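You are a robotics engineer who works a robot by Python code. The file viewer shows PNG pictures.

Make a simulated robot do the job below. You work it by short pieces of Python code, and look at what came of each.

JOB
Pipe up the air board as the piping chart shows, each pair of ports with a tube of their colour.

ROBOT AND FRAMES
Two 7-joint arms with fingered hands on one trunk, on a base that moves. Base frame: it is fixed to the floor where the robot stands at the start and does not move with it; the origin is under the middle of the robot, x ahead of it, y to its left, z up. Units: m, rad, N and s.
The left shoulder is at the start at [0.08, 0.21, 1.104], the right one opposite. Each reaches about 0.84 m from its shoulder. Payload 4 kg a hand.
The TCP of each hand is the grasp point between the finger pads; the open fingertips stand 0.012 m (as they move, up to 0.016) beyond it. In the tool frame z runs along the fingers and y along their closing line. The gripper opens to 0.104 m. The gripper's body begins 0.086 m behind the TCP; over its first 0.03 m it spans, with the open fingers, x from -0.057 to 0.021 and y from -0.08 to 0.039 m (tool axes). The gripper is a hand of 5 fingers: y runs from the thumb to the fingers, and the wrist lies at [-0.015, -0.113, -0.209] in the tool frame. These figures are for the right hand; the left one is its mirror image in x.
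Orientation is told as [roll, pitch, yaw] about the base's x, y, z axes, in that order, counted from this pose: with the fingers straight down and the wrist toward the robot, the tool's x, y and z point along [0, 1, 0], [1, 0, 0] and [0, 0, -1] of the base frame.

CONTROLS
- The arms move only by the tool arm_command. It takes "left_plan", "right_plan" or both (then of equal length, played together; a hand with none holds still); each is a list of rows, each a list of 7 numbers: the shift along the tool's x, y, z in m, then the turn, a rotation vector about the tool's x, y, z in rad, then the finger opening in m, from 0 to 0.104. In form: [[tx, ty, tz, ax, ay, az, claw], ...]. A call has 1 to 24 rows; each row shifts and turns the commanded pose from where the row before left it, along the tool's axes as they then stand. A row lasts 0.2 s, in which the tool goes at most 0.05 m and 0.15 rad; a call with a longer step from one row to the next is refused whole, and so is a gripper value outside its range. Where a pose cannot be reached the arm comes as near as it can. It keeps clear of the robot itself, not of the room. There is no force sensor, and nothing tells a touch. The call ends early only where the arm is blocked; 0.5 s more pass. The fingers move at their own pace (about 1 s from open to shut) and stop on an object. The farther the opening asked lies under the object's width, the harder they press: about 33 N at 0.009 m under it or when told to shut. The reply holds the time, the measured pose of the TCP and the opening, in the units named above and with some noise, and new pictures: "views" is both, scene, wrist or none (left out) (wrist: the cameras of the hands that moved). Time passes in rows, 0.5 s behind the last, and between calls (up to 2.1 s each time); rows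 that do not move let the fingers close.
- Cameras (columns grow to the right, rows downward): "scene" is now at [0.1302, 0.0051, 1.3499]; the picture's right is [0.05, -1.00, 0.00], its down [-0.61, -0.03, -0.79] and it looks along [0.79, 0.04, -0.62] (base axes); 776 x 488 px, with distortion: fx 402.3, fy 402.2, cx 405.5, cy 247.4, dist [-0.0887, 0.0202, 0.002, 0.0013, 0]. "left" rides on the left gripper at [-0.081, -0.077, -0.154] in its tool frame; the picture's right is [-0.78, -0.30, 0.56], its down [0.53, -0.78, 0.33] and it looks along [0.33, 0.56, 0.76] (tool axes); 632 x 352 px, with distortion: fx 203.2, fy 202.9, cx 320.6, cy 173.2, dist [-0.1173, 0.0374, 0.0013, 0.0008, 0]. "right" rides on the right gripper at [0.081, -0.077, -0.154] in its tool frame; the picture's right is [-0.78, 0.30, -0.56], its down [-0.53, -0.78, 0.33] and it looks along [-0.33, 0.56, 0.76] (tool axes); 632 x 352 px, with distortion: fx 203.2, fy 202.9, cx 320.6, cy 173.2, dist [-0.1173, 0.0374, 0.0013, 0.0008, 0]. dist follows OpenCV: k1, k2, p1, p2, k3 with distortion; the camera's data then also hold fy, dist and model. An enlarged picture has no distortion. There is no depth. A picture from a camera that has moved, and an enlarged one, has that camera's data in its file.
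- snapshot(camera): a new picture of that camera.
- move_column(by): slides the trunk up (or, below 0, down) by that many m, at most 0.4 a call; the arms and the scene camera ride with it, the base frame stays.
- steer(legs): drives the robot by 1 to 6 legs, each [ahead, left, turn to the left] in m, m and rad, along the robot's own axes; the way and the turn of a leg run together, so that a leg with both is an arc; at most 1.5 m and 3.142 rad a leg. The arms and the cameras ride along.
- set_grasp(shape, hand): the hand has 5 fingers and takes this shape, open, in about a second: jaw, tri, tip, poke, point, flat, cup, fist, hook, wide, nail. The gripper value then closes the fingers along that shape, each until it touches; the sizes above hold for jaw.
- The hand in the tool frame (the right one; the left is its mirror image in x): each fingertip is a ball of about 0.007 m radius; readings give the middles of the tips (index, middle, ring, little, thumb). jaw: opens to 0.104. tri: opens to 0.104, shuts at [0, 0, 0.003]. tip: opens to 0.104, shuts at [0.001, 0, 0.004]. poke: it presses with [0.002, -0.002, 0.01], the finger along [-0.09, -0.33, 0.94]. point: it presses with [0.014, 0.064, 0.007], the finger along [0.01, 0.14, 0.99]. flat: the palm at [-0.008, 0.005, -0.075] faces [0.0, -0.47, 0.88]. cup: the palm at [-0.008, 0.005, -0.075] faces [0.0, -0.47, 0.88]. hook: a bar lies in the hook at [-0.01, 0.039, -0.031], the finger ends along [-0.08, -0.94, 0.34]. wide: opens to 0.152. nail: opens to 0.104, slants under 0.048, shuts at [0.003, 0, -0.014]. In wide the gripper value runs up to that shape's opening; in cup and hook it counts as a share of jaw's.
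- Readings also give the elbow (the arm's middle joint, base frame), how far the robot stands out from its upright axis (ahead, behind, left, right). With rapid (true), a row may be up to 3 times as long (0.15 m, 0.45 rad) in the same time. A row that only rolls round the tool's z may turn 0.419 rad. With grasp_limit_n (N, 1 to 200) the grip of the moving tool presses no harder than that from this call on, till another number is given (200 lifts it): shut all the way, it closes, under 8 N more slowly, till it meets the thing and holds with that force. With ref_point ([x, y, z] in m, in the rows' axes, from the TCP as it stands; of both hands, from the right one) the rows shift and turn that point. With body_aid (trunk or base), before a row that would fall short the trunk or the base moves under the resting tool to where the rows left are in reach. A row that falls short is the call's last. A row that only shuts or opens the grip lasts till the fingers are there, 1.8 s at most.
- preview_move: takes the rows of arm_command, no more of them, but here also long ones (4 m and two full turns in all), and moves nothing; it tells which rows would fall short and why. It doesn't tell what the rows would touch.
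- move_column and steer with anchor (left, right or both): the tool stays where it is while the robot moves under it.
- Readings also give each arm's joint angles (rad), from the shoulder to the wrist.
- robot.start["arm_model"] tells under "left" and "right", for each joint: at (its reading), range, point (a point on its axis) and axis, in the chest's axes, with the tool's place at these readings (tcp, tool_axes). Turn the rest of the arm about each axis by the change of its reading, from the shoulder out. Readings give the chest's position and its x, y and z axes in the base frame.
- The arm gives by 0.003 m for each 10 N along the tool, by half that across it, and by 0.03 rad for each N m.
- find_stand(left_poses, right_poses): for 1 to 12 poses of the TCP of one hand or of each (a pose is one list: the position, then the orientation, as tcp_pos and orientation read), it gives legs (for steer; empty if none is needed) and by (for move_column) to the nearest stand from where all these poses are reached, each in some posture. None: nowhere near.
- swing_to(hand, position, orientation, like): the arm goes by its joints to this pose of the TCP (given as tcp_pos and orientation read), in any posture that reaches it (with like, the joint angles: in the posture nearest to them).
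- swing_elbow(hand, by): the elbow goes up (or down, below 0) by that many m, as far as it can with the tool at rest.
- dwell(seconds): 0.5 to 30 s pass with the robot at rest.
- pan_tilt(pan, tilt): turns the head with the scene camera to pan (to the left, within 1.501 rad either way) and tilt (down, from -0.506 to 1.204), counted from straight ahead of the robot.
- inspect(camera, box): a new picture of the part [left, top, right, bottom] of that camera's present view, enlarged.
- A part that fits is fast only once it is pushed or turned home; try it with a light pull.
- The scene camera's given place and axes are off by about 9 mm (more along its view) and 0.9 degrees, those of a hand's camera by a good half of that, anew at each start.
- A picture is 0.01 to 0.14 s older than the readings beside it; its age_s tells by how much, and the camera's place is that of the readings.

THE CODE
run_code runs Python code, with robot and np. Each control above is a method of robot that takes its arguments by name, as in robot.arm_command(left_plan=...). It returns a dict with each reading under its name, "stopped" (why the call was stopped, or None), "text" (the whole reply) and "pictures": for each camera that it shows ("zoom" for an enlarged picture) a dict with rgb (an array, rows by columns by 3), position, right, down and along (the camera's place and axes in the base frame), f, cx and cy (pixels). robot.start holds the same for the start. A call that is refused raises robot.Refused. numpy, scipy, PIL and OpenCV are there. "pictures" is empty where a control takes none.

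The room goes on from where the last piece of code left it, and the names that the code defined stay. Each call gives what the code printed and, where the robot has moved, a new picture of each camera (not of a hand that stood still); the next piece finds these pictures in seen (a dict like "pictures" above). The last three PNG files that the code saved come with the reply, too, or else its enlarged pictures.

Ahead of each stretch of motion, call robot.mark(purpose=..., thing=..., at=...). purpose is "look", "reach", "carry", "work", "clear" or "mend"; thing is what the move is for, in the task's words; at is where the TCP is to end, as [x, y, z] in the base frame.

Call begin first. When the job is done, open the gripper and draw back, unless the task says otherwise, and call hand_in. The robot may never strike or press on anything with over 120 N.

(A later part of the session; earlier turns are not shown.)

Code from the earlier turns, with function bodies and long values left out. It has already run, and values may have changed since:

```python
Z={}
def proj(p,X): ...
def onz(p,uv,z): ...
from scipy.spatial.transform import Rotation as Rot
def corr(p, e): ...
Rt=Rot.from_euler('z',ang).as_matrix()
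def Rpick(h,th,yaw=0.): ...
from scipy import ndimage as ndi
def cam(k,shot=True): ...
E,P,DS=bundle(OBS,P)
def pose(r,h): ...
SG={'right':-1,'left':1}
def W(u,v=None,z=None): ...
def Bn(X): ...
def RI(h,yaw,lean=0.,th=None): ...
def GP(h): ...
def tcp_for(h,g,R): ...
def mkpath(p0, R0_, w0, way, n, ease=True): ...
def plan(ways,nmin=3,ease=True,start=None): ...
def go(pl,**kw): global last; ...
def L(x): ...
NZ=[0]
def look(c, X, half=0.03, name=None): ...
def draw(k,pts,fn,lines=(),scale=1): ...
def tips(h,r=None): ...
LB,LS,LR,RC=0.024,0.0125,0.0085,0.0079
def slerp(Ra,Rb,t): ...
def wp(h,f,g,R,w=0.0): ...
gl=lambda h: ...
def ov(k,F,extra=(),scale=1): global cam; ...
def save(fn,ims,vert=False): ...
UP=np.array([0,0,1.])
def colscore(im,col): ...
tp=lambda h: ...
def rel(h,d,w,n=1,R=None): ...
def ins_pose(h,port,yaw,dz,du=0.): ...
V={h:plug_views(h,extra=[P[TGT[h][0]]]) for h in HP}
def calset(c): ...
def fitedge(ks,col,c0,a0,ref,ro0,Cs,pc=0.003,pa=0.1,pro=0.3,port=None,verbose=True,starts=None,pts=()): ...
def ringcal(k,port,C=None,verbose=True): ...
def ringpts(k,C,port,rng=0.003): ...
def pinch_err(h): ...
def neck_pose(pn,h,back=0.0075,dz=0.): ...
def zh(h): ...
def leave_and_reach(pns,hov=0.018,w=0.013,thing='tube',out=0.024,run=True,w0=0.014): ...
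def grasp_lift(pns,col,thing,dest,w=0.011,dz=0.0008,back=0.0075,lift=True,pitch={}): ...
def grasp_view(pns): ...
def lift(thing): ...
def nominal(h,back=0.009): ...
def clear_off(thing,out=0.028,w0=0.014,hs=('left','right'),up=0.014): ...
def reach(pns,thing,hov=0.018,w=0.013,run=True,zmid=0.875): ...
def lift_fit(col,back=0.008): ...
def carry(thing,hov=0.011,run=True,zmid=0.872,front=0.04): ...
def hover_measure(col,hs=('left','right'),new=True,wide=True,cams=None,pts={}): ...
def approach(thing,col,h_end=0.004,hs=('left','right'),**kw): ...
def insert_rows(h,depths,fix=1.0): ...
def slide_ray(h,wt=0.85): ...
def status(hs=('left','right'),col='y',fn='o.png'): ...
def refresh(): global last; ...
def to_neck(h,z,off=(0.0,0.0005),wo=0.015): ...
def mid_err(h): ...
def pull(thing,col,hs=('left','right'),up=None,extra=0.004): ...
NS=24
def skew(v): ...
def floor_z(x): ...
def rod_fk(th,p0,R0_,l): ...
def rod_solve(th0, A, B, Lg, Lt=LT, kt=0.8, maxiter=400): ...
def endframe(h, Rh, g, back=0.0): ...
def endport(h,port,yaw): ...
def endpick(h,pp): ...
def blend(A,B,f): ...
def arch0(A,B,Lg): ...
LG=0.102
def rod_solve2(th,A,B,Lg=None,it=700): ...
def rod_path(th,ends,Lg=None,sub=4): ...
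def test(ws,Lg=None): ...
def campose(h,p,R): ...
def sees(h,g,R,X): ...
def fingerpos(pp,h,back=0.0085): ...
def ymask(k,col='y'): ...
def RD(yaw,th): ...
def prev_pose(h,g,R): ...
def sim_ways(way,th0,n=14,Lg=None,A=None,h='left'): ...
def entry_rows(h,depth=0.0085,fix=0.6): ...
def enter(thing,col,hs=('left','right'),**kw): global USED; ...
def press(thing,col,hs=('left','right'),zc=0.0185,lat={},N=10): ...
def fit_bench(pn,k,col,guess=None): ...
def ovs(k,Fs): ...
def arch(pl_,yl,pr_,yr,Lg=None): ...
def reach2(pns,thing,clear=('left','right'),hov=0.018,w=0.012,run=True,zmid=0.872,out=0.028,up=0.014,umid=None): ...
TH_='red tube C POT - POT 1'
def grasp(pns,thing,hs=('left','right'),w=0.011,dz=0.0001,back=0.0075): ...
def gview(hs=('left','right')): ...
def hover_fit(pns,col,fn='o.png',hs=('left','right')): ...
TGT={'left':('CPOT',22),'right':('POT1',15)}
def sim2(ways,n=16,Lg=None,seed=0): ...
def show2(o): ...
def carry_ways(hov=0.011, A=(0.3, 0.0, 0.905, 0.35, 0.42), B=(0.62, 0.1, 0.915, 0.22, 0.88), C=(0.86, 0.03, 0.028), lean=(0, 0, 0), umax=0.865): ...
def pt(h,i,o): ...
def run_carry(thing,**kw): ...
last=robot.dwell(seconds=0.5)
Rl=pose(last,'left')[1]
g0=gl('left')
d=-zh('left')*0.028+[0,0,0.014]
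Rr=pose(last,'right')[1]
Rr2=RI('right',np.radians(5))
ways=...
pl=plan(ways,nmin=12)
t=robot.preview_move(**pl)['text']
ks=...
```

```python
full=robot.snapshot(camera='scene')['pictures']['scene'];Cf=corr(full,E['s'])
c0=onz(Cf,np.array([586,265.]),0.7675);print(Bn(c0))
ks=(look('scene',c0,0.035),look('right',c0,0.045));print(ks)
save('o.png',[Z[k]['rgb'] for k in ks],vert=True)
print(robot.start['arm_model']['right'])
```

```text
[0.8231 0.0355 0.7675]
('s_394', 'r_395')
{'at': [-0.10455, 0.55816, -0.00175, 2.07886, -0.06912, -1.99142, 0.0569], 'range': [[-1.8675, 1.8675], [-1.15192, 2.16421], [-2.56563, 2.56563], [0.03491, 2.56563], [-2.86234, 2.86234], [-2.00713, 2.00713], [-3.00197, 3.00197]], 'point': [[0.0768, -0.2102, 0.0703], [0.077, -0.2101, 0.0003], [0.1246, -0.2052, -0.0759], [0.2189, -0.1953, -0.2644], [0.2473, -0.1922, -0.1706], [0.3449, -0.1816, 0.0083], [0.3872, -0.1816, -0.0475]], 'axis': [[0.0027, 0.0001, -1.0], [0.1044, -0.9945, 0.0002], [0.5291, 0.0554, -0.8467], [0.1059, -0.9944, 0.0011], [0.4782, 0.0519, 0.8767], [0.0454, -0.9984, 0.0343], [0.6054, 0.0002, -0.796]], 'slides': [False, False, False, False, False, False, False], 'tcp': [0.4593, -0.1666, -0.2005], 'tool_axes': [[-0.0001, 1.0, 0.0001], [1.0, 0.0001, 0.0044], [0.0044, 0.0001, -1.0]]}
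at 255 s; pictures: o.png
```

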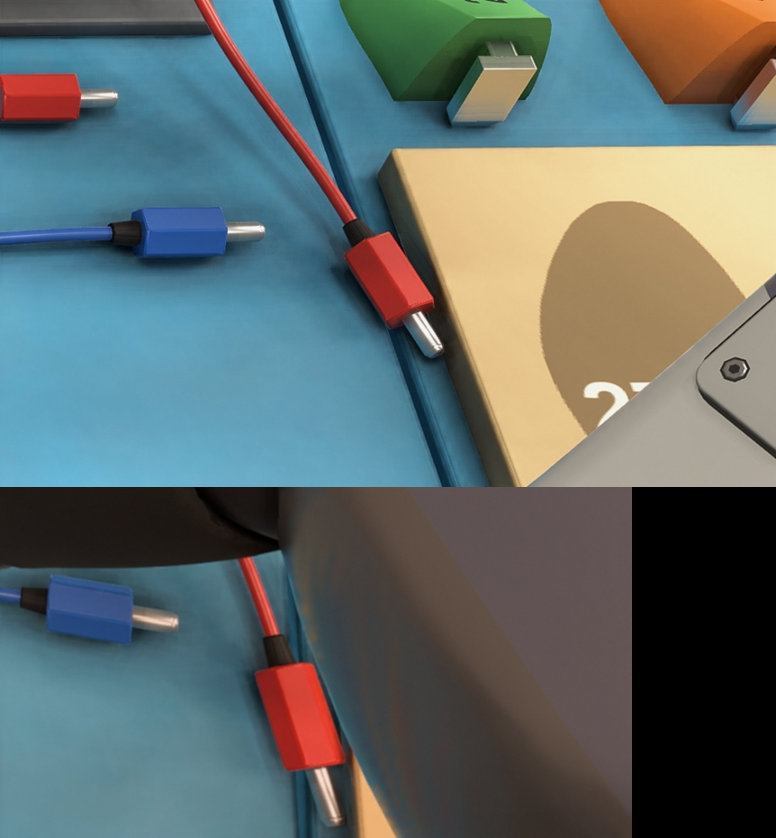

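```python
Cs={k:cam(k) for k in ks}
c0=onz(Cs['s_394'],np.array([368,250.]),0.7675);t0=onz(Cs['s_394'],np.array([437,355.]),0.7675);a0=(t0-c0)/np.linalg.norm(t0-c0);print(Bn(c0),Bn(t0),np.linalg.norm(t0-c0))
st=[[d0,d1,0,0,0,r] for d0 in (-.002,0,.002) for d1 in (-.0015,0,.0015) for r in (-0.3,0,0.3)]
F=fitedge(list(ks),'r',c0,a0,UP,0.,Cs,pc=np.array([0.003,0.003,0.001]),pa=np.array([0.1,0.05]),pro=0.5,starts=st);print(Bn(F['c']),Bn(F['a']));FR=F
print('board foot',[Bn(onz(Cs['s_394'],np.array(q,float),0.761)) for q in ((378,180),(490,478))],'top',[Bn(onz(Cs['s_394'],np.array(q,float),z)) for q in ((396,150),) for z in (0.771,0.773,0.776)])
print('seam',[Bn(onz(Cs['s_394'],np.array(q,float),0.761)) for q in ((300,70),(430,440))])
save('o.png',[ov(k,F) for k in ks],vert=True)
def RDh(h,yaw,th): return Rt@Rot.from_euler('z',yaw).as_matrix()@Rot.from_euler('y',np.radians(-1)).as_matrix()@Rpick(h,np.radians(th))
yawp=np.arctan2(Bn(F['a'])[0],-Bn(F['a'])[1]);print('yaw',np.degrees(yawp))
g=F['c']-F['a']*0.0075
for th in (0,15,30,44):
    for dy in (0,15): print(th,dy,prev_pose('right',g,RDh('right',yawp+np.radians(dy),th)))
```

```text
[0.8207 0.0398 0.7675] [0.7841 0.0308 0.7675] 0.03762997640683869
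inl 193/223 roll 5 others [(175, 0.1), (174, 1.3), (174, 1.3)]
[0.8181 0.0433 0.7735] [-0.9348 -0.3264 -0.1402]
board foot [array([0.8511, 0.0257, 0.761 ]), array([0.7481, 0.0247, 0.761 ])] top [array([0.8549, 0.0227, 0.771 ]), array([0.8533, 0.0239, 0.773 ]), array([0.851 , 0.0257, 0.776 ])]
seam [array([0.8947, 0.0376, 0.761 ]), array([0.7603, 0.0376, 0.761 ])]
yaw -70.75350182004631
0 0 every row is in reach
right fingertips at the last pose, as now bent (base frame): [[0.758, -0.34, 0.774], [0.748, -0.328, 0.834], [0.733, -0.324, 0.842], [0.722, -0.322, 0.848], [0.757, -0.329, 0.776
0 15 every row is in reach
right fingertips at the last pose, as now bent (base frame): [[0.759, -0.339, 0.774], [0.747, -0.331, 0.834], [0.731, -0.331, 0.842], [0.72, -0.331, 0.848], [0.756, -0.329, 0.776
15 0 every row is in reach
right fingertips at the last pose, as now bent (base frame): [[0.758, -0.34, 0.774], [0.764, -0.331, 0.835], [0.751, -0.327, 0.846], [0.742, -0.324, 0.855], [0.758, -0.329, 0.776
15 15 every row is in reach
right fingertips at the last pose, as now bent (base frame): [[0.759, -0.339, 0.774], [0.763, -0.329, 0.835], [0.749, -0.329, 0.846], [0.74, -0.329, 0.855], [0.756, -0.329, 0.776
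30 0 every row is in reach
right fingertips at the last pose, as now bent (base frame): [[0.757, -0.34, 0.774], [0.779, -0.333, 0.831], [0.77, -0.329, 0.846], [0.763, -0.327, 0.856], [0.758, -0.329, 0.776]
30 15 every row is in reach
right fingertips at the last pose, as now bent (base frame): [[0.759, -0.339, 0.774], [0.778, -0.327, 0.831], [0.768, -0.326, 0.846], [0.761, -0.326, 0.856], [0.757, -0.329, 0.77
44 0 every row is in reach
right fingertips at the last pose, as now bent (base frame): [[0.757, -0.34, 0.773], [0.792, -0.334, 0.824], [0.786, -0.331, 0.841], [0.783, -0.33, 0.853], [0.759, -0.329, 0.776]
44 15 every row is in reach
right fingertips at the last pose, as now bent (base frame): [[0.759, -0.34, 0.773], [0.791, -0.325, 0.824], [0.785, -0.324, 0.841], [0.781, -0.323, 0.853], [0.757, -0.329, 0.776
at 255 s; pictures: scene, o.png
```

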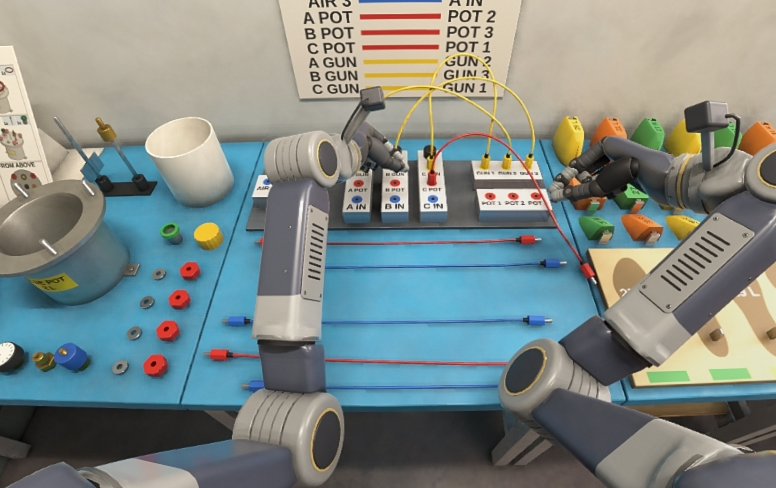

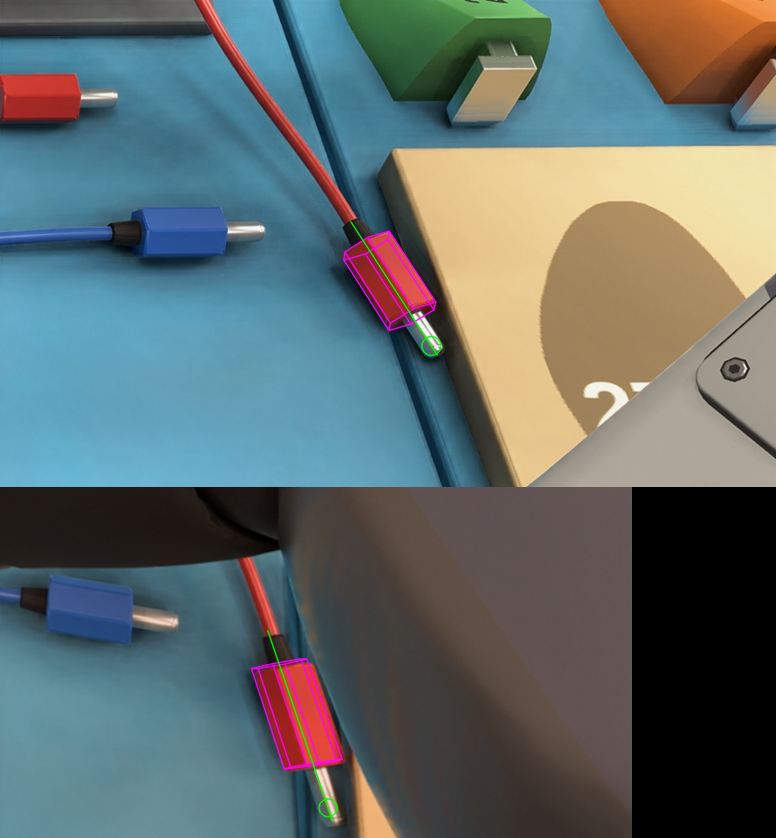

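```python
bx=[W(0.989,0.291,0.83),W(0.97,0.2,0.92),W(0.82,0.04,0.77),W(0.93,0.05,0.8)]
k1=look('scene',bx,0.02);k2=look('left',[W(0.989,0.291,0.83),W(0.97,0.2,0.92),W(0.9,0.06,0.79)],0.02)
def trace(k,col,p0,d0,step=4,n=400):
    M=ndi.gaussian_filter(colscore(Z[k]['rgb'],col),1.2);p=np.array(p0,float);d=np.array(d0,float);d/=np.linalg.norm(d);out=[p]
    for i in range(n):
        q=p+d*step;nn=np.array([-d[1],d[0]]);o=np.arange(-3,3.01,0.5);xy=q+o[:,None]*nn
        if xy.min()<0 or xy[:,0].max()>M.shape[1]-1 or xy[:,1].max()>M.shape[0]-1: break
        v=ndi.map_coordinates(M,[xy[:,1],xy[:,0]],order=1);w=np.clip(v-0.5*v.max(),0,None)
        if v.max()<0.25: break
        if v.min()<0.7*v.max(): q=q+nn*(w@o)/w.sum()
        d=d*0.6+(q-p)/step*0.4;d/=np.linalg.norm(d);p=q;out.append(p)
    return np.array(out)
X0=P['CPOT']+[0,0,0.038];X1=X0+[0,0,0.005]
T={k:trace(k,'r',proj(cam(k),X0),proj(cam(k),X1)-proj(cam(k),X0)) for k in (k1,k2)}
print({k:len(T[k]) for k in T})
tp3=[];zprev=X0[2]
for q in T[k1][::5]:
    zs=np.arange(max(0.76,zprev-0.025),zprev+0.025,0.0003);X=np.array([onz(cam(k1),q,z) for z in zs]);uv=proj(cam(k2),X)
    dd=np.min(np.linalg.norm(uv[:,None]-T[k2][None],axis=2),1);i=np.argmin(dd)
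    if dd[i]<3: tp3.append(Bn(X[i]));zprev=zs[i]
tp3=np.array(tp3);print(tp3.round(3))
save('o.png',[draw(k,[(W(p),0.002,(0,255,0)) for p in tp3],None,[],1) for k in (k1,k2)],vert=True)
```

```text
{'s_396': 182, 'l_397': 25}
[[0.989 0.291 0.84 ]
 [0.992 0.289 0.852]
 [0.994 0.285 0.863]
 [0.998 0.278 0.871]
 [1.001 0.27  0.878]]
at 255 s; pictures: o.png
```

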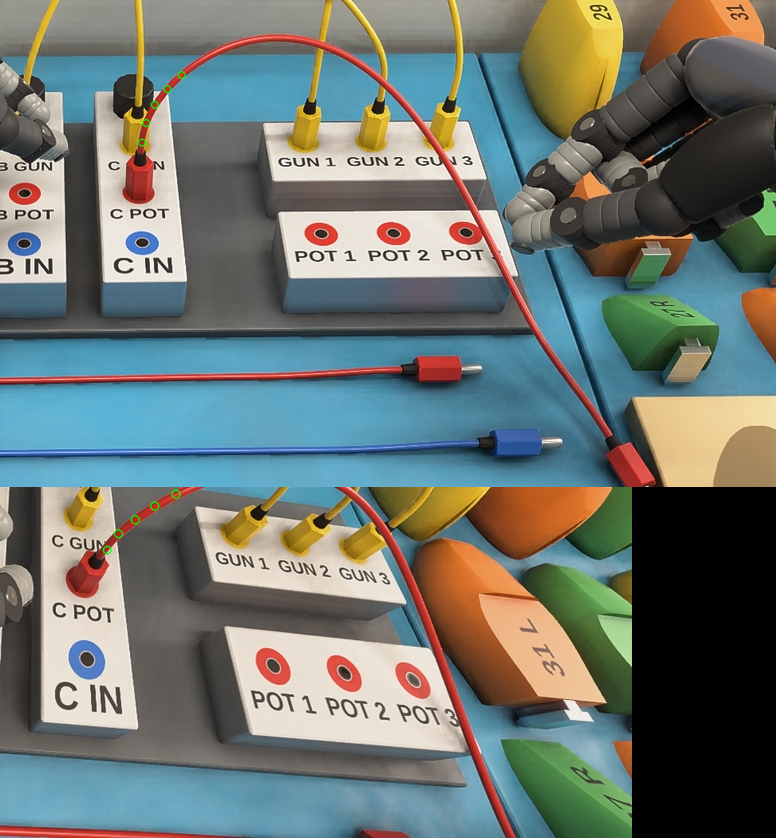

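```python
Z['l_398']=robot.inspect(camera='left',box=[290,160,632,351])['pictures']['zoom'];NZ[0]+=1;k2='l_398'
T[k2]=trace(k2,'r',proj(cam(k2),X0),proj(cam(k2),X1)-proj(cam(k2),X0),step=3)
tp3=[];zprev=X0[2]
for q in T[k1][::6]:
    zs=np.arange(max(0.76,zprev-0.02),zprev+0.02,0.0003);X=np.array([onz(cam(k1),q,z) for z in zs]);uv=proj(cam(k2),X)
    dd=np.min(np.linalg.norm(uv[:,None]-T[k2][None],axis=2),1);i=np.argmin(dd)
    if dd[i]<3: tp3.append(Bn(X[i]));zprev=zs[i]
tp3=np.array(tp3);print(tp3.round(3))
def handpts(h,g,R):
    p=tcp_for(h,g,R);s=np.array([-SG[h],1,1])
    return {n:(Bn(p+R@(np.array(o)*s)),r) for n,o,r in (('cam',(0.081,-0.077,-0.154),0.028),('stalk',(0.045,-0.085,-0.17),0.012),('wrist',(-0.015,-0.113,-0.209),0.05),('palm',(-0.018,-0.02,-0.1),0.05),('thumb',(0,-0.045,-0.06),0.02))}
g=FR['c']-FR['a']*0.0072
for dy in (0,8):
    Rq=RDh('right',yawp+np.radians(dy),36)
    print(dy,{n:(c.round(3),round(np.linalg.norm(tp3-c,axis=1).min()-r,3)) for n,(c,r) in handpts('right',g,Rq).items()})
```

```text
[[0.989 0.291 0.84 ]
 [0.993 0.288 0.854]
 [0.995 0.282 0.867]
 [0.999 0.273 0.876]
 [1.001 0.264 0.884]
 [1.005 0.253 0.89 ]
 [1.01  0.24  0.892]
 [1.011 0.227 0.894]
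 [1.011 0.214 0.895]
 [1.008 0.202 0.895]
 [1.021 0.185 0.88 ]
 [1.014 0.173 0.878]
 [1.008 0.162 0.873]
 [1.002 0.152 0.866]
 [0.997 0.142 0.858]
 [0.989 0.133 0.851]
 [0.979 0.126 0.845]
 [0.97  0.119 0.838]
 [0.961 0.112 0.83 ]
 [0.954 0.104 0.821]
 [0.941 0.1   0.817]
 [0.932 0.094 0.809]
 [0.92  0.089 0.803]
 [0.909 0.083 0.797]
 [0.898 0.079 0.793]
 [0.887 0.073 0.787]
 [0.877 0.067 0.782]
 [0.866 0.06  0.778]]
0 {'cam': (array([0.948, 0.172, 0.853]), 0.028), 'stalk': (array([0.926, 0.173, 0.887]), 0.069), 'wrist': (array([0.893, 0.192, 0.954]), 0.08), 'palm': (array([0.861, 0.081, 0.869]), 0.035), 'thumb': (array([0.845, 0.101, 0.825]), 0.044)}
8 {'cam': (array([0.929, 0.188, 0.853]), 0.051), 'stalk': (array([0.908, 0.186, 0.887]), 0.09), 'wrist': (array([0.872, 0.2  , 0.954]), 0.098), 'palm': (array([0.856, 0.086, 0.869]), 0.037), 'thumb': (array([0.837, 0.103, 0.825]), 0.049)}
at 255 s; pictures: 877_zoom.png
```

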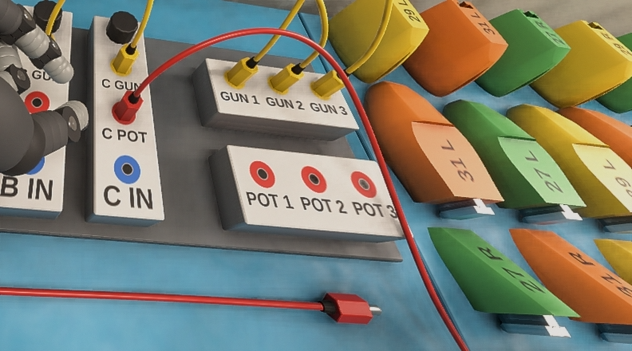

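```python
Rq=RDh('right',yawp+np.radians(2),37);Rr=pose(last,'right')[1];g0=gl('right')
ways={'right':[wp('right',0.55,W(0.828,0.075,0.865),slerp(Rr,Rq,0.6),0.009),wp('right',1.0,g+[0,0,0.02],Rq,0.009)]}
ps=mkpath(*pose(last,'right'),0.,ways['right'],12,False)
for q,S_,w in ps[3:]:
    hp=handpts('right',q+S_@GP('right'),S_);print(hp['cam'][0].round(3),[round(np.linalg.norm(tp3-c,axis=1).min()-r,3) for c,r in hp.values()])
pl=plan(ways,nmin=12)
t=robot.preview_move(**pl)['text'];print(len(pl['right_plan']),t[:t.find('right fingertips')])
```

```text
[0.805 0.151 1.082] [0.252, 0.298, 0.315, 0.174, 0.186]
[0.827 0.161 1.063] [0.223, 0.272, 0.304, 0.164, 0.173]
[0.847 0.17  1.042] [0.192, 0.244, 0.281, 0.153, 0.159]
[0.866 0.177 1.017] [0.161, 0.214, 0.253, 0.139, 0.144]
[0.885 0.181 0.991] [0.129, 0.184, 0.222, 0.125, 0.128]
[0.902 0.183 0.962] [0.098, 0.153, 0.19, 0.108, 0.111]
[0.918 0.182 0.932] [0.071, 0.124, 0.157, 0.09, 0.094]
[0.932 0.18  0.902] [0.051, 0.097, 0.123, 0.072, 0.076]
[0.945 0.176 0.87 ] [0.034, 0.076, 0.09, 0.052, 0.059]
17 every row is in reach
at 255 s; pictures: scene
```

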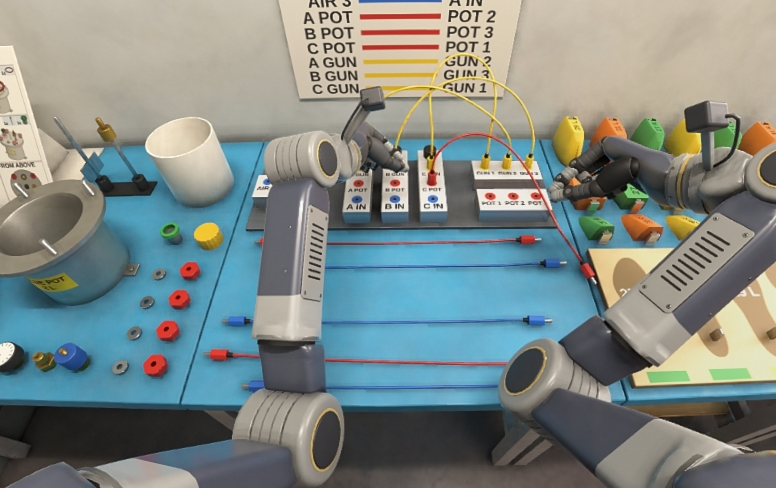

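```python
print(t[t.find('right fingertips'):][:900])
robot.mark(purpose='mend',thing=TH_+' (dropped plug)',at=L(ways['right'][-1][1]));go(pl);print(Bn(last['right_elbow']))
ks=(look('right',[FR['c'],gl('right')],0.022),look('scene',FR['c'],0.03));print(ks)
save('o.png',[ov(k,dict(FR,Cs={}),tp('right')) for k in ks],vert=True)
```

```text
right fingertips at the last pose, as now bent (base frame): [[0.757, -0.34, 0.793], [0.785, -0.333, 0.848], [0.778, -0.33, 0.864], [0.772, -0.328, 0.875], [0.758, -0.329, 0.796]]
t 258.4 stopped None
left pinch [0.9638 0.3456 0.8705] ori [-45.7   0.1  20. ] w 0.013 q [-0.52, 0.714, 0.436, 1.368, 0.035, -1.091, 0.661] tips [-0.0012, 0.0134, 0.0047] [-0.0002, -0.0143, 0.0027]
right pinch [0.8263 0.047  0.7948] ori [-36.6  -0.6 -68.5] w 0.0096 q [-0.131, 0.876, 0.063, 0.897, -0.956, -1.983, 0.77] tips [0.001, 0.0106, 0.004] [-0.0007, -0.0114, 0.0033]
chest [0.3052 0.3519 1.1021]
[0.597  0.1726 0.8956]
('r_399', 's_400')
at 258 s; pictures: scene, right, o.png
```

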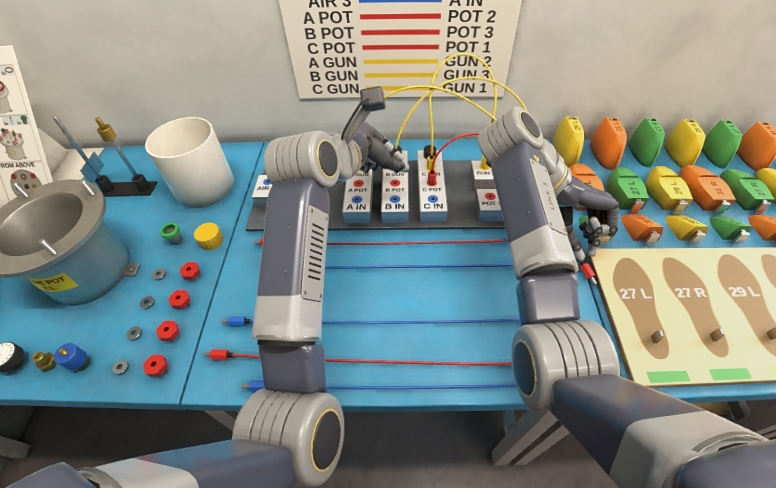

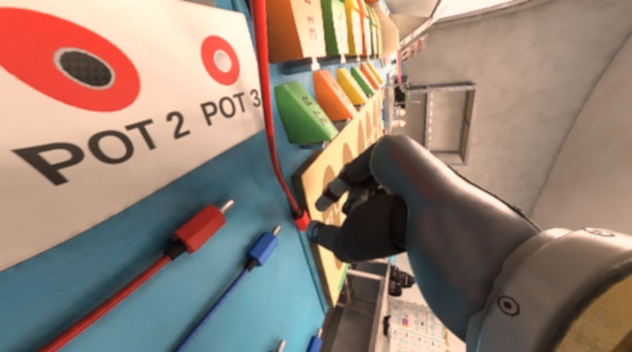

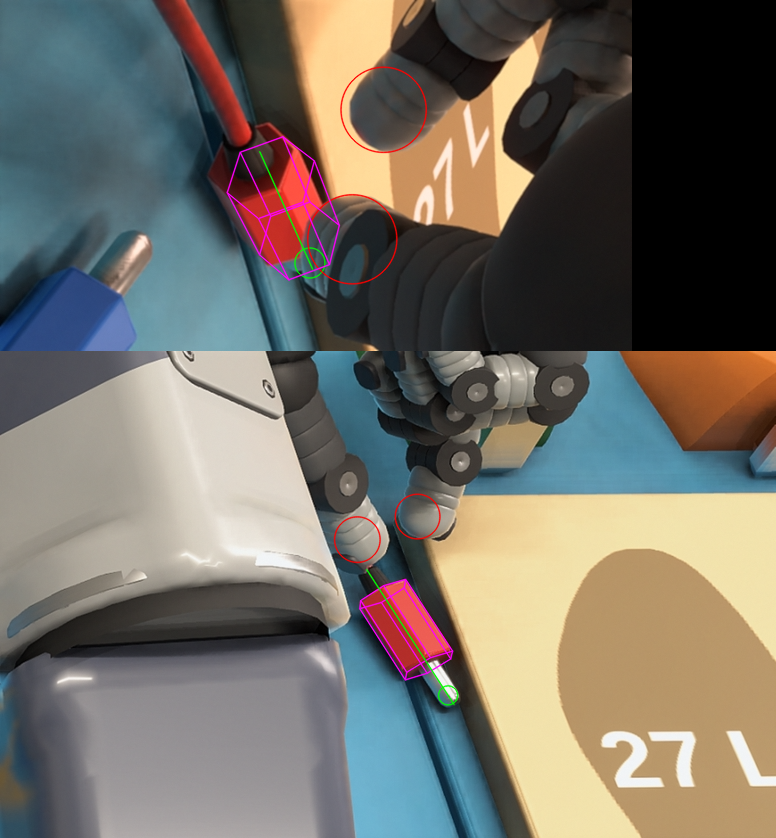

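```python
Cs={k:cam(k) for k in ks}
st=[[0,d1,d2,0,0,r] for d1 in (-.002,0,.002) for d2 in (-.002,0,.002) for r in (0,)]
c0=onz(Cs['s_400'],proj(Cs['s_400'],FR['c']),0.7705)
F=fitedge(list(ks),'r',c0,FR['a'],UP,0.,Cs,pc=np.array([0.003,0.003,0.003]),pa=np.array([0.1,0.1]),pro=0.3,starts=st);print(Bn(F['c']),Bn(F['a']));FR=F
j=np.array([238,136.]);X=F['c']-F['a']*LR;o=Cs['r_399']['position'];d=onz(Cs['r_399'],j,0.77)-o;t=((X-o)@F['a'])/(d@F['a']);print('neck end',Bn(X),'by hand camera',Bn(o+d*t))
save('o.png',[ov(k,F,tp('right')) for k in ks],vert=True)
```

```text
inl 107/159 roll 4 others [(104, 0.9), (104, 0.8), (102, 1.2)]
[0.8201 0.0418 0.7705] [-0.9393 -0.324  -0.1127]
neck end [0.828  0.0446 0.7715] by hand camera [0.8279 0.0452 0.7707]
at 258 s; pictures: o.png
```

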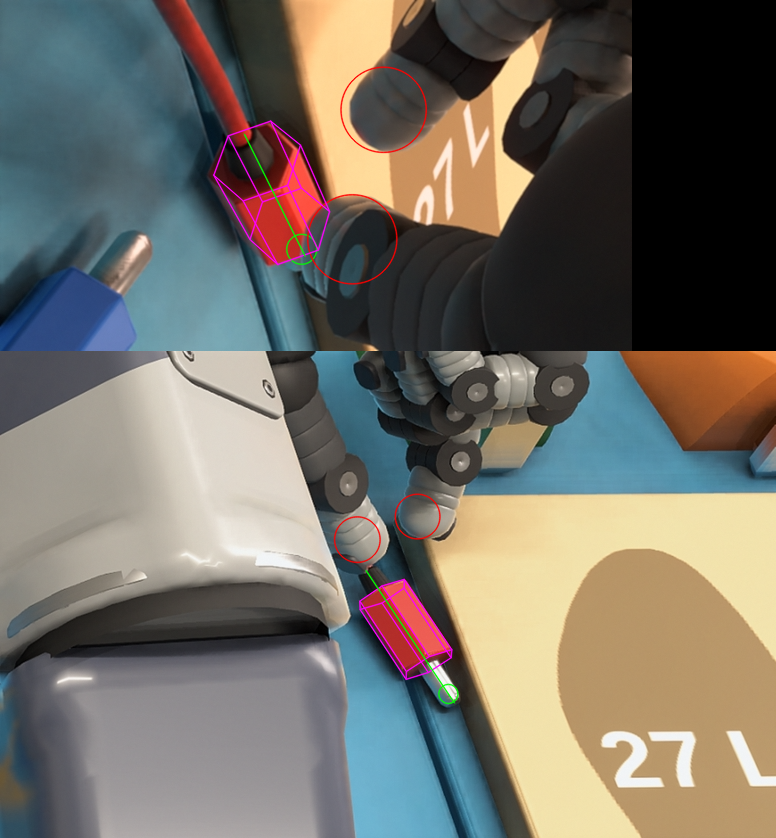

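```python
g=W(0.8266,0.0452,0.7702)
pl=plan({'right':[wp('right',0.45,g+W(0,0.0005,0.011),Rq,0.009),wp('right',1.0,g,Rq,0.009)]},nmin=5)
pl['right_plan']+=[[0,0,0,0,0,0,0.0]]*2
robot.mark(purpose='mend',thing=TH_+' (dropped plug)',at=L(tcp_for('right',g,Rq)))
go(pl,grasp_limit_n=5);print('off target',Bn(gl('right')-g)*1000,round(np.linalg.norm(np.subtract(*tips('right')))*1000,1));gview(('right',))
```

```text
t 260.9 stopped None
left pinch [0.9638 0.3456 0.8705] ori [-45.7   0.1  20. ] w 0.013 q [-0.52, 0.714, 0.436, 1.367, 0.035, -1.091, 0.661] tips [-0.0012, 0.0134, 0.0047] [-0.0002, -0.0143, 0.0027]
right pinch [0.8265 0.0458 0.7699] ori [-37.5  -0.9 -68.4] w 0.0001 q [-0.131, 0.862, 0.068, 0.831, -0.946, -1.939, 0.826] tips [0.0016, 0.0074, 0.0039] [-0.0008, -0.0087, 0.003]
chest [0.3052 0.3519 1.1021]
off target [-0.1491  0.6109 -0.2816] 16.3
at 261 s; pictures: scene, right, o.png
```

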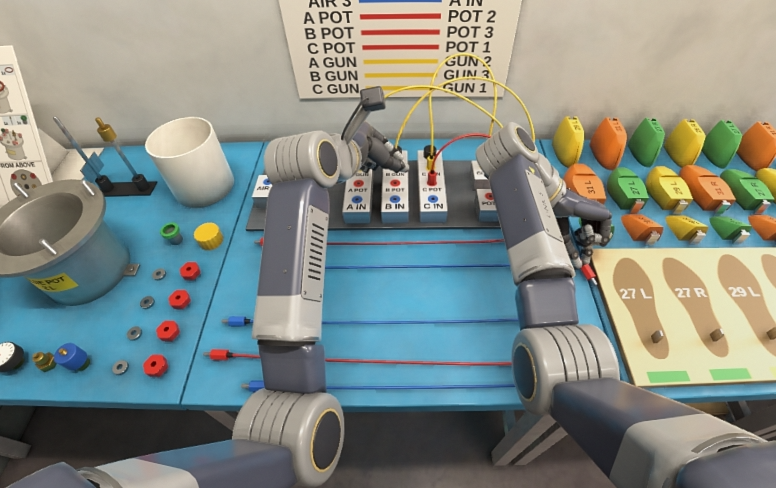

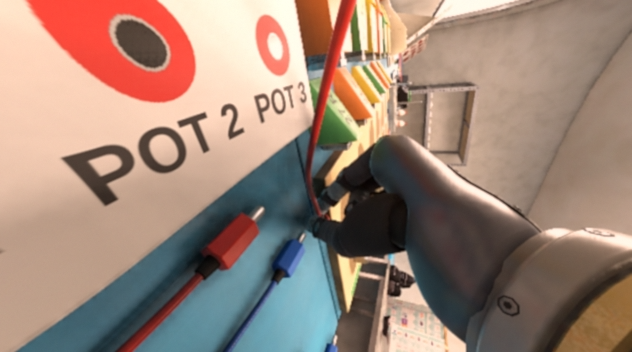

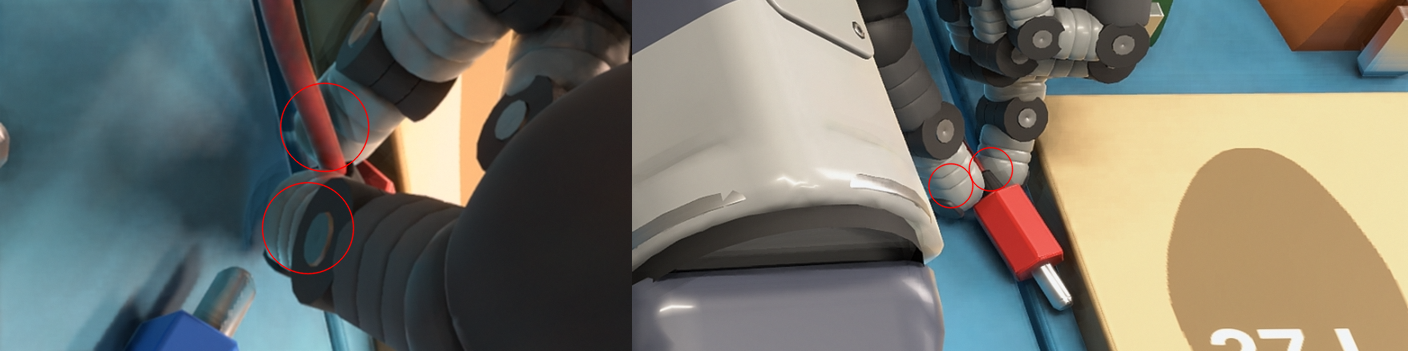

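```python
robot.mark(purpose='carry',thing=TH_,at=L(np.array(last['right_tcp_pos'])+[0,0,0.022]))
go({'right_plan':rel('right',[0,0.0005,0.004],0.0)+rel('right',[0.002,0.005,0.018],0.0,3)});gview(('right',));print(round(np.linalg.norm(np.subtract(*tips('right')))*1000,1))
nominal('right',0.0065)
Bc=endport('left','CPOT',22);Aa=endport('right','POT1',15);Rc=pose(last,'right')[1];An=endframe('right',Rc,Bn(gl('right')),back=0.002)
def rs(th,A,B,it=1500): return rod_solve(th+np.random.randn(*th.shape)*0.001,A,B,LG,Lt=0.418,maxiter=it)
th=np.zeros((NS+1,3));th[:]=Aa[1].T@np.array([-1.,0,0])*np.pi/NS
A1=endport('right','POT3',15);th,x,_=rs(th,A1,Bc)
for f in np.linspace(0.1,1,10): th,x,_=rs(th,blend(A1,An,f),Bc)
th_r=th;print(x[::3].round(3))
def sim1(way,h,th0,other,n=16):
    p,R=pose(last,h);th=th0;out=[]
    for q,S_,w in mkpath(p,R,0.,way,n,False):
        e=endframe(h,S_,Bn(q+S_@GP(h)),back=0.002);th,x,_=rs(th,*((e,other) if h=='right' else (other,e)));l=0.418/NS
        hp=handpts(h,q+S_@GP(h),S_);cl=min(np.linalg.norm(x-hp[n_][0],axis=1).min()-hp[n_][1] for n_ in ('cam','stalk','wrist'))
        out.append(np.r_[th[0 if h=='right' else -1]*2/l,x[NS//2]*100,x[:,0].max()*100,cl*100])
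    for nm,a in zip(('bend','side','twist','mid u','mid v','mid z','max u','clear'),np.array(out).T): print('%7s'%nm,' '.join('%3d'%round(v) for v in a))
TGT['right']=('POT1',15);p1,R1=ins_pose('right','POT1',15,0.012)
for ws in ([(0.42,(0.835,0.075,0.885),0.48),(0.8,(0.905,0.155,0.895),0.95)],[(0.42,(0.84,0.09,0.90),0.45),(0.8,(0.92,0.17,0.89),0.9)]):
    print(ws);sim1([wp('right',f,W(g),slerp(Rc,R1,r)) for f,g,r in ws]+[(1.0,p1,R1,0.)],'right',th_r,Bc)
```

```text
t 262.2 stopped None
left pinch [0.9638 0.3456 0.8705] ori [-45.7   0.1  20. ] w 0.013 q [-0.52, 0.714, 0.436, 1.367, 0.035, -1.091, 0.661] tips [-0.0012, 0.0134, 0.0047] [-0.0002, -0.0143, 0.0027]
right pinch [0.8277 0.052  0.792 ] ori [-37.5  -0.9 -68.4] w 0.0001 q [-0.138, 0.89, 0.059, 0.855, -0.955, -1.983, 0.791] tips [0.0016, 0.0074, 0.0039] [-0.0008, -0.0087, 0.003]
chest [0.3052 0.3519 1.1021]
16.3
[[0.83  0.053 0.792]
 [0.879 0.068 0.791]
 [0.929 0.083 0.788]
 [0.976 0.104 0.797]
 [1.009 0.134 0.823]
 [1.022 0.172 0.855]
 [1.017 0.218 0.88 ]
 [1.    0.266 0.876]
 [0.989 0.291 0.834]]
[(0.42, (0.835, 0.075, 0.885), 0.48), (0.8, (0.905, 0.155, 0.895), 0.95)]
   bend  -9  -9  -9  -9  -8  -6  -5  -4  -2  -2  -2  -2  -1   0   2   5
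   side   6   8   9  10  11  11  10   9   8   5   2  -1  -3  -4  -5  -5
  twist   2   1   1   0   0  -1  -1  -2  -2  -3  -3  -3  -2  -2  -2  -1
  mid u 101 102 102 102 102 102 101 100 100  98  96  94  93  92  92  91
  mid v  13  13  13  14  14  15  16  17  19  21  24  27  28  29  29  28
  mid z  84  85  87  89  91  93  95  97  99 100 102 102 102 101 101 100
  max u 103 103 103 104 104 103 103 102 102 100  99  99  99  99  99  99
  clear   7   9  12  13  13  13  13  12  12  11  11  10  10   9   8   6
[(0.42, (0.84, 0.09, 0.9), 0.45), (0.8, (0.92, 0.17, 0.89), 0.9)]
   bend  -9 -10  -9  -9  -7  -6  -5  -3  -2   0   0   0   1   1   3   5
   side   6   8   9  11  11  11  11  10   9   7   5   3   0  -2  -4  -5
  twist   2   1   1   0   0  -1  -1  -2  -2  -2  -3  -2  -2  -2  -2  -1
  mid u 101 102 102 102 102 102 102 102 102 101 100  99  97  95  93  91
  mid v  13  13  14  14  15  16  17  18  20  22  24  27  28  29  29  28
  mid z  84  86  88  90  92  94  95  97  99 100 101 102 102 102 101 100
  max u 103 103 104 104 104 104 104 104 103 103 102 100  99  99  99  99
  clear   7   9  12  13  13  13  13  12  12  12  11  10   9   8   7   6
at 262 s; pictures: scene, right, o.png
```

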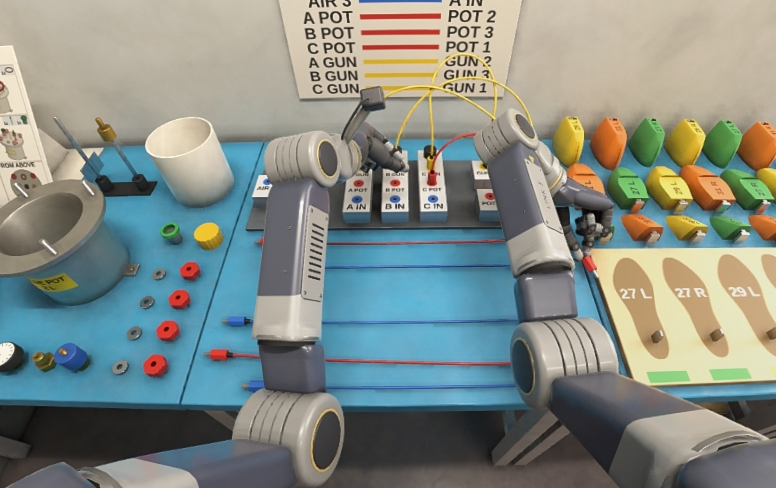

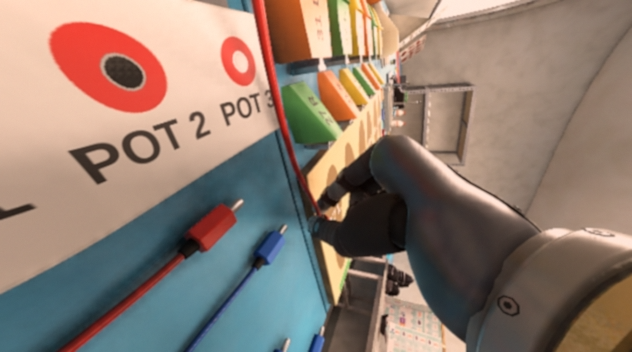

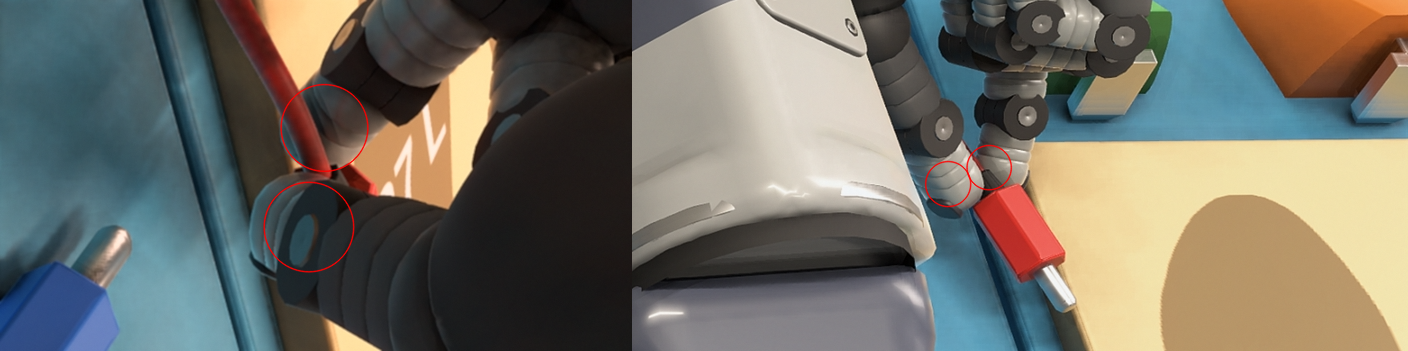

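```python
Ry=lambda d:Rt@Rot.from_euler('y',np.radians(d)).as_matrix()@Rt.T
cands=[[(0.42,(0.855,0.075,0.875),0.45,0),(0.78,(0.94,0.14,0.89),0.85,8)],[(0.42,(0.86,0.075,0.875),0.48,2),(0.8,(0.95,0.155,0.885),0.92,14)]]
for ws in cands:
    way=[wp('right',f,W(g),Ry(ln)@slerp(Rc,R1,r)) for f,g,r,ln in ws]+[(1.0,p1,R1,0.)]
    print(ws);sim1(way,'right',th_r,Bc);pl=plan({'right':way},nmin=16);print(len(pl['right_plan']))
    if len(pl['right_plan'])<=24: t=robot.preview_move(**pl)['text'];print(t[:t.find('right fingertips')])
```

```text
[(0.42, (0.855, 0.075, 0.875), 0.45, 0), (0.78, (0.94, 0.14, 0.89), 0.85, 8)]
   bend  -9  -9  -9  -9  -8  -7  -6  -4  -3  -2  -2  -1  -1   1   2   5
   side   6   7   9  10  11  11  11  11  11  11  11  11  10   9   8  -5
  twist   2   1   1   1   0   0   0  -1  -1  -1  -1  -1  -1  -2  -2  -1
  mid u 101 102 102 103 103 103 103 104 105 106 107 107 107 106 105  91
  mid v  13  13  14  14  14  15  16  17  18  19  21  22  23  24  25  28
  mid z  84  85  87  88  90  92  93  94  95  96  97  98  99  99 100 100
  max u 103 103 104 104 104 105 105 105 106 107 107 108 107 106 105  99
  clear   7   9  12  13  13  13  13  13  13  13  13  13  12  12  12   6
16
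every row is in reach

[(0.42, (0.86, 0.075, 0.875), 0.48, 2), (0.8, (0.95, 0.155, 0.885), 0.92, 14)]
   bend  -9  -9  -9  -8  -7  -6  -5  -4  -3  -2  -1  -1   0   1   3   5
   side   6   8   9  10  11  12  12  12  12  12  12  12  12  11   9  -5
  twist   2   1   1   1   0   0  -1  -1  -1  -1  -1  -1  -1  -2  -2  -1
  mid u 101 102 102 103 103 104 104 105 106 107 108 109 109 108 106  91
  mid v  13  13  14  14  14  15  16  17  18  20  21  23  23  24  24  28
  mid z  84  85  87  89  90  92  93  94  95  96  96  96  97  98  99 100
  max u 103 103 104 104 105 105 105 105 106 108 109 109 109 108 106  99
  clear   7   9  12  13  13  13  13  13  13  13  13  13  13  12  12   6
17
every row is in reach
at 262 s; pictures: scene
```

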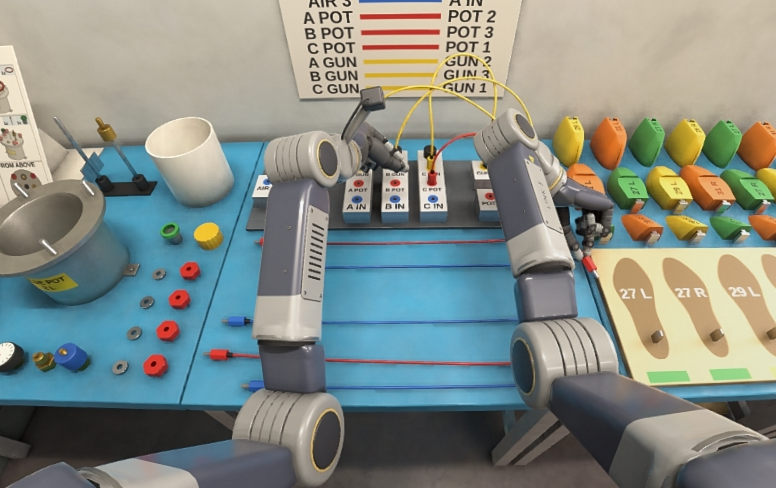

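```python
ws=[(0.42,(0.84,0.08,0.885),0.47),(0.8,(0.922,0.162,0.888),0.92)]
way=[wp('right',f,W(g),slerp(Rc,R1,r)) for f,g,r in ws]+[(1.0,p1,R1,0.)]
pl=plan({'right':way},nmin=20);t=robot.preview_move(**pl)['text'];print(len(pl['right_plan']),t[:t.find('right fingertips')])
if t.startswith('every'):
    robot.mark(purpose='carry',thing=TH_,at=L(p1));go(pl);hover_measure('r',hs=('right',))
```

```text
20 every row is in reach

t 266.7 stopped None
left pinch [0.9638 0.3456 0.8704] ori [-45.7   0.1  20. ] w 0.013 q [-0.52, 0.712, 0.436, 1.367, 0.037, -1.089, 0.661] tips [-0.0012, 0.0134, 0.0047] [-0.0002, -0.0143, 0.0027]
right pinch [0.9547 0.1813 0.8571] ori [ 45.8  -0.3 -15.6] w 0.0 q [-0.298, 0.782, 0.838, 1.381, 0.253, -1.368, 0.03] tips [0.0016, 0.0074, 0.0039] [-0.0008, -0.0087, 0.003]
chest [0.3055 0.3531 1.1035]
s_405 ring pts 74 / 72 shift mm [ 0.05 -0.2 ]
l_406 ring pts 74 / 72 shift mm [ 0.26 -0.14]
inl 113/133 roll 1 others [(112, 0.3), (111, 0.4), (111, 0.6)]
right pivot -1.6 side -0.4 roll 1 tips (along,up,side) mm [[-7.1, -2.0, 8.3], [-6.0, 0.3, -7.8]]
  >> right POT1 tip offset mm [ 0.6  -5.22 11.53] axis tilt deg [0.2 1.4]
at 267 s; pictures: scene, right, o.png
```

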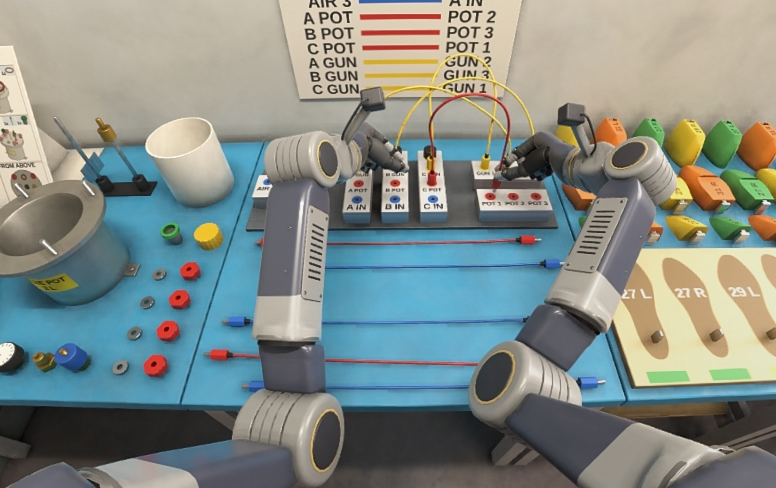

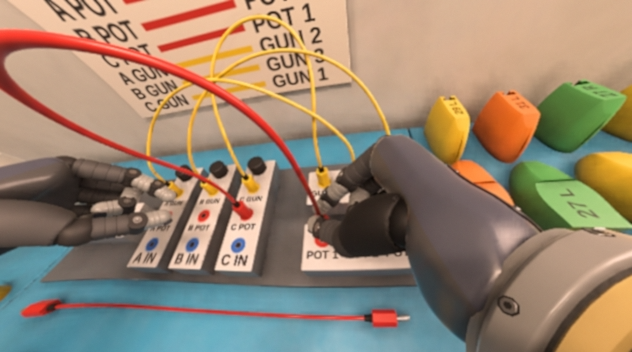

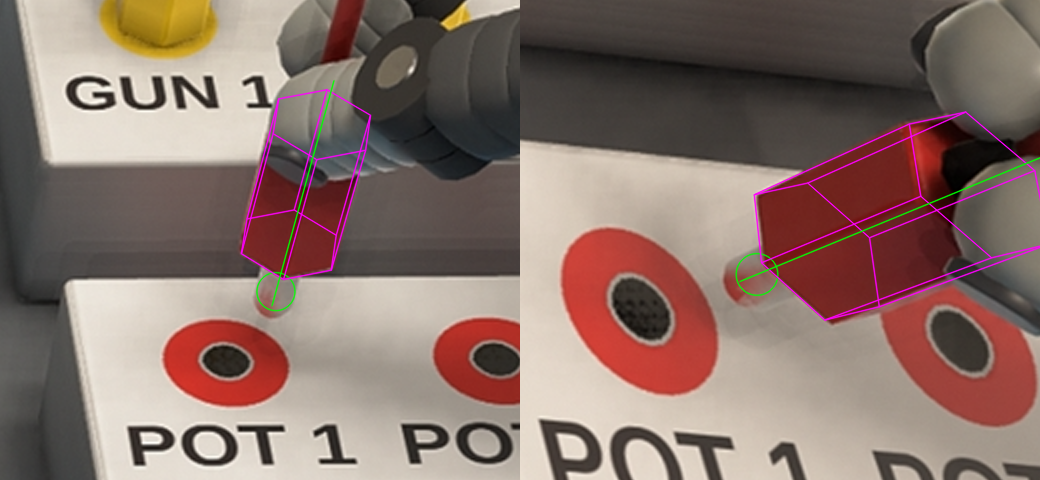

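```python
approach(TH_,'r',h_end=0.004,hs=('right',));print(pinch_err('right')*1000)
```

```text
t 267.8 stopped None
left pinch [0.9638 0.3455 0.8704] ori [-45.7   0.1  20. ] w 0.013 q [-0.52, 0.712, 0.436, 1.367, 0.037, -1.089, 0.661] tips [-0.0012, 0.0134, 0.0047] [-0.0002, -0.0143, 0.0027]
right pinch [0.9531 0.1884 0.8496] ori [ 44.5  -0.5 -15.6] w 0.0 q [-0.321, 0.763, 0.831, 1.386, 0.241, -1.344, 0.037] tips [0.0016, 0.0074, 0.0039] [-0.0008, -0.0087, 0.003]
chest [0.3055 0.353  1.1035]
s_407 ring pts 66 / 64 shift mm [ 0.05 -0.19]
l_408 ring pts 63 / 61 shift mm [1.65 0.32]
inl 109/117 roll 3 others [(109, 0.1), (109, 0.1), (108, 0.1)]
right pivot -2.0 side -1.0 roll 3 tips (along,up,side) mm [[-6.5, -2.0, 7.2], [-5.2, 0.3, -8.9]]
  >> right POT1 tip offset mm [-0.5   0.96  4.63] axis tilt deg [-0.4  0.6]
[-0.762   1.5694 47.3219]
at 268 s; pictures: scene, right, o.png
```

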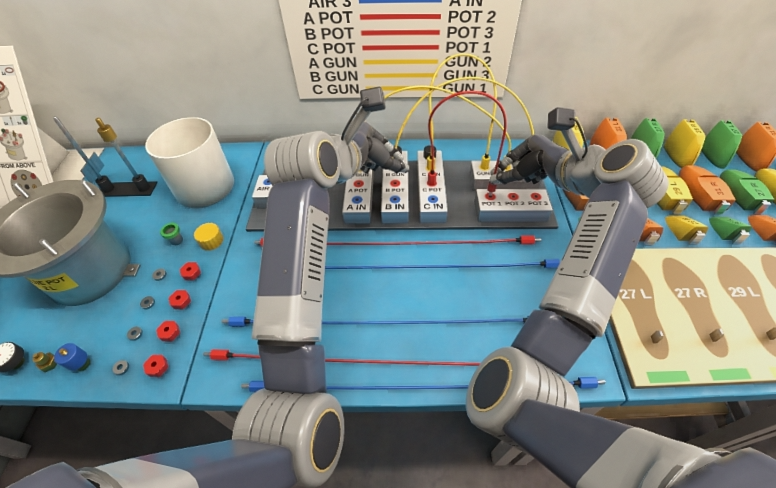

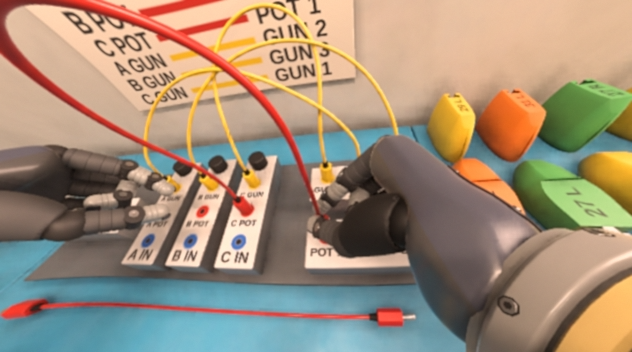

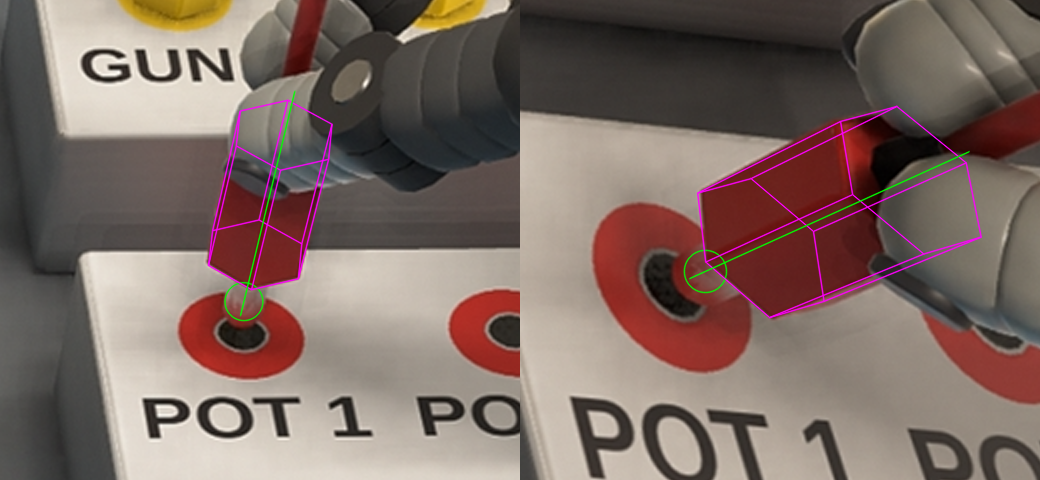

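```python
enter(TH_,'r',('right',))
```

```text
right commanded pinch-port mm [-0.5  0.9 34.2]
t 269.3 stopped None
left pinch [0.9635 0.3457 0.8705] ori [-45.7   0.1  20. ] w 0.013 q [-0.52, 0.712, 0.438, 1.365, 0.037, -1.087, 0.661] tips [-0.0012, 0.0134, 0.0047] [-0.0002, -0.0143, 0.0027]
right pinch [0.9542 0.1873 0.8374] ori [ 44.2  -0.9 -15.6] w 0.0001 q [-0.321, 0.744, 0.833, 1.367, 0.253, -1.311, 0.017] tips [0.0016, 0.0074, 0.0039] [-0.0008, -0.0087, 0.003]
chest [0.3049 0.3532 1.1036]
right pinch-port (read) mm [ 0.4  0.4 35.2]
inl 101/113 roll 4 others [(100, 0.3), (100, 0.3), (99, 0.2)]
  >> POT1 gap mm 5.7 top leans (u,v) deg [ 0.6 -0.1] tip off [ 0.  -0.1]
at 270 s; pictures: scene, right, o.png
```

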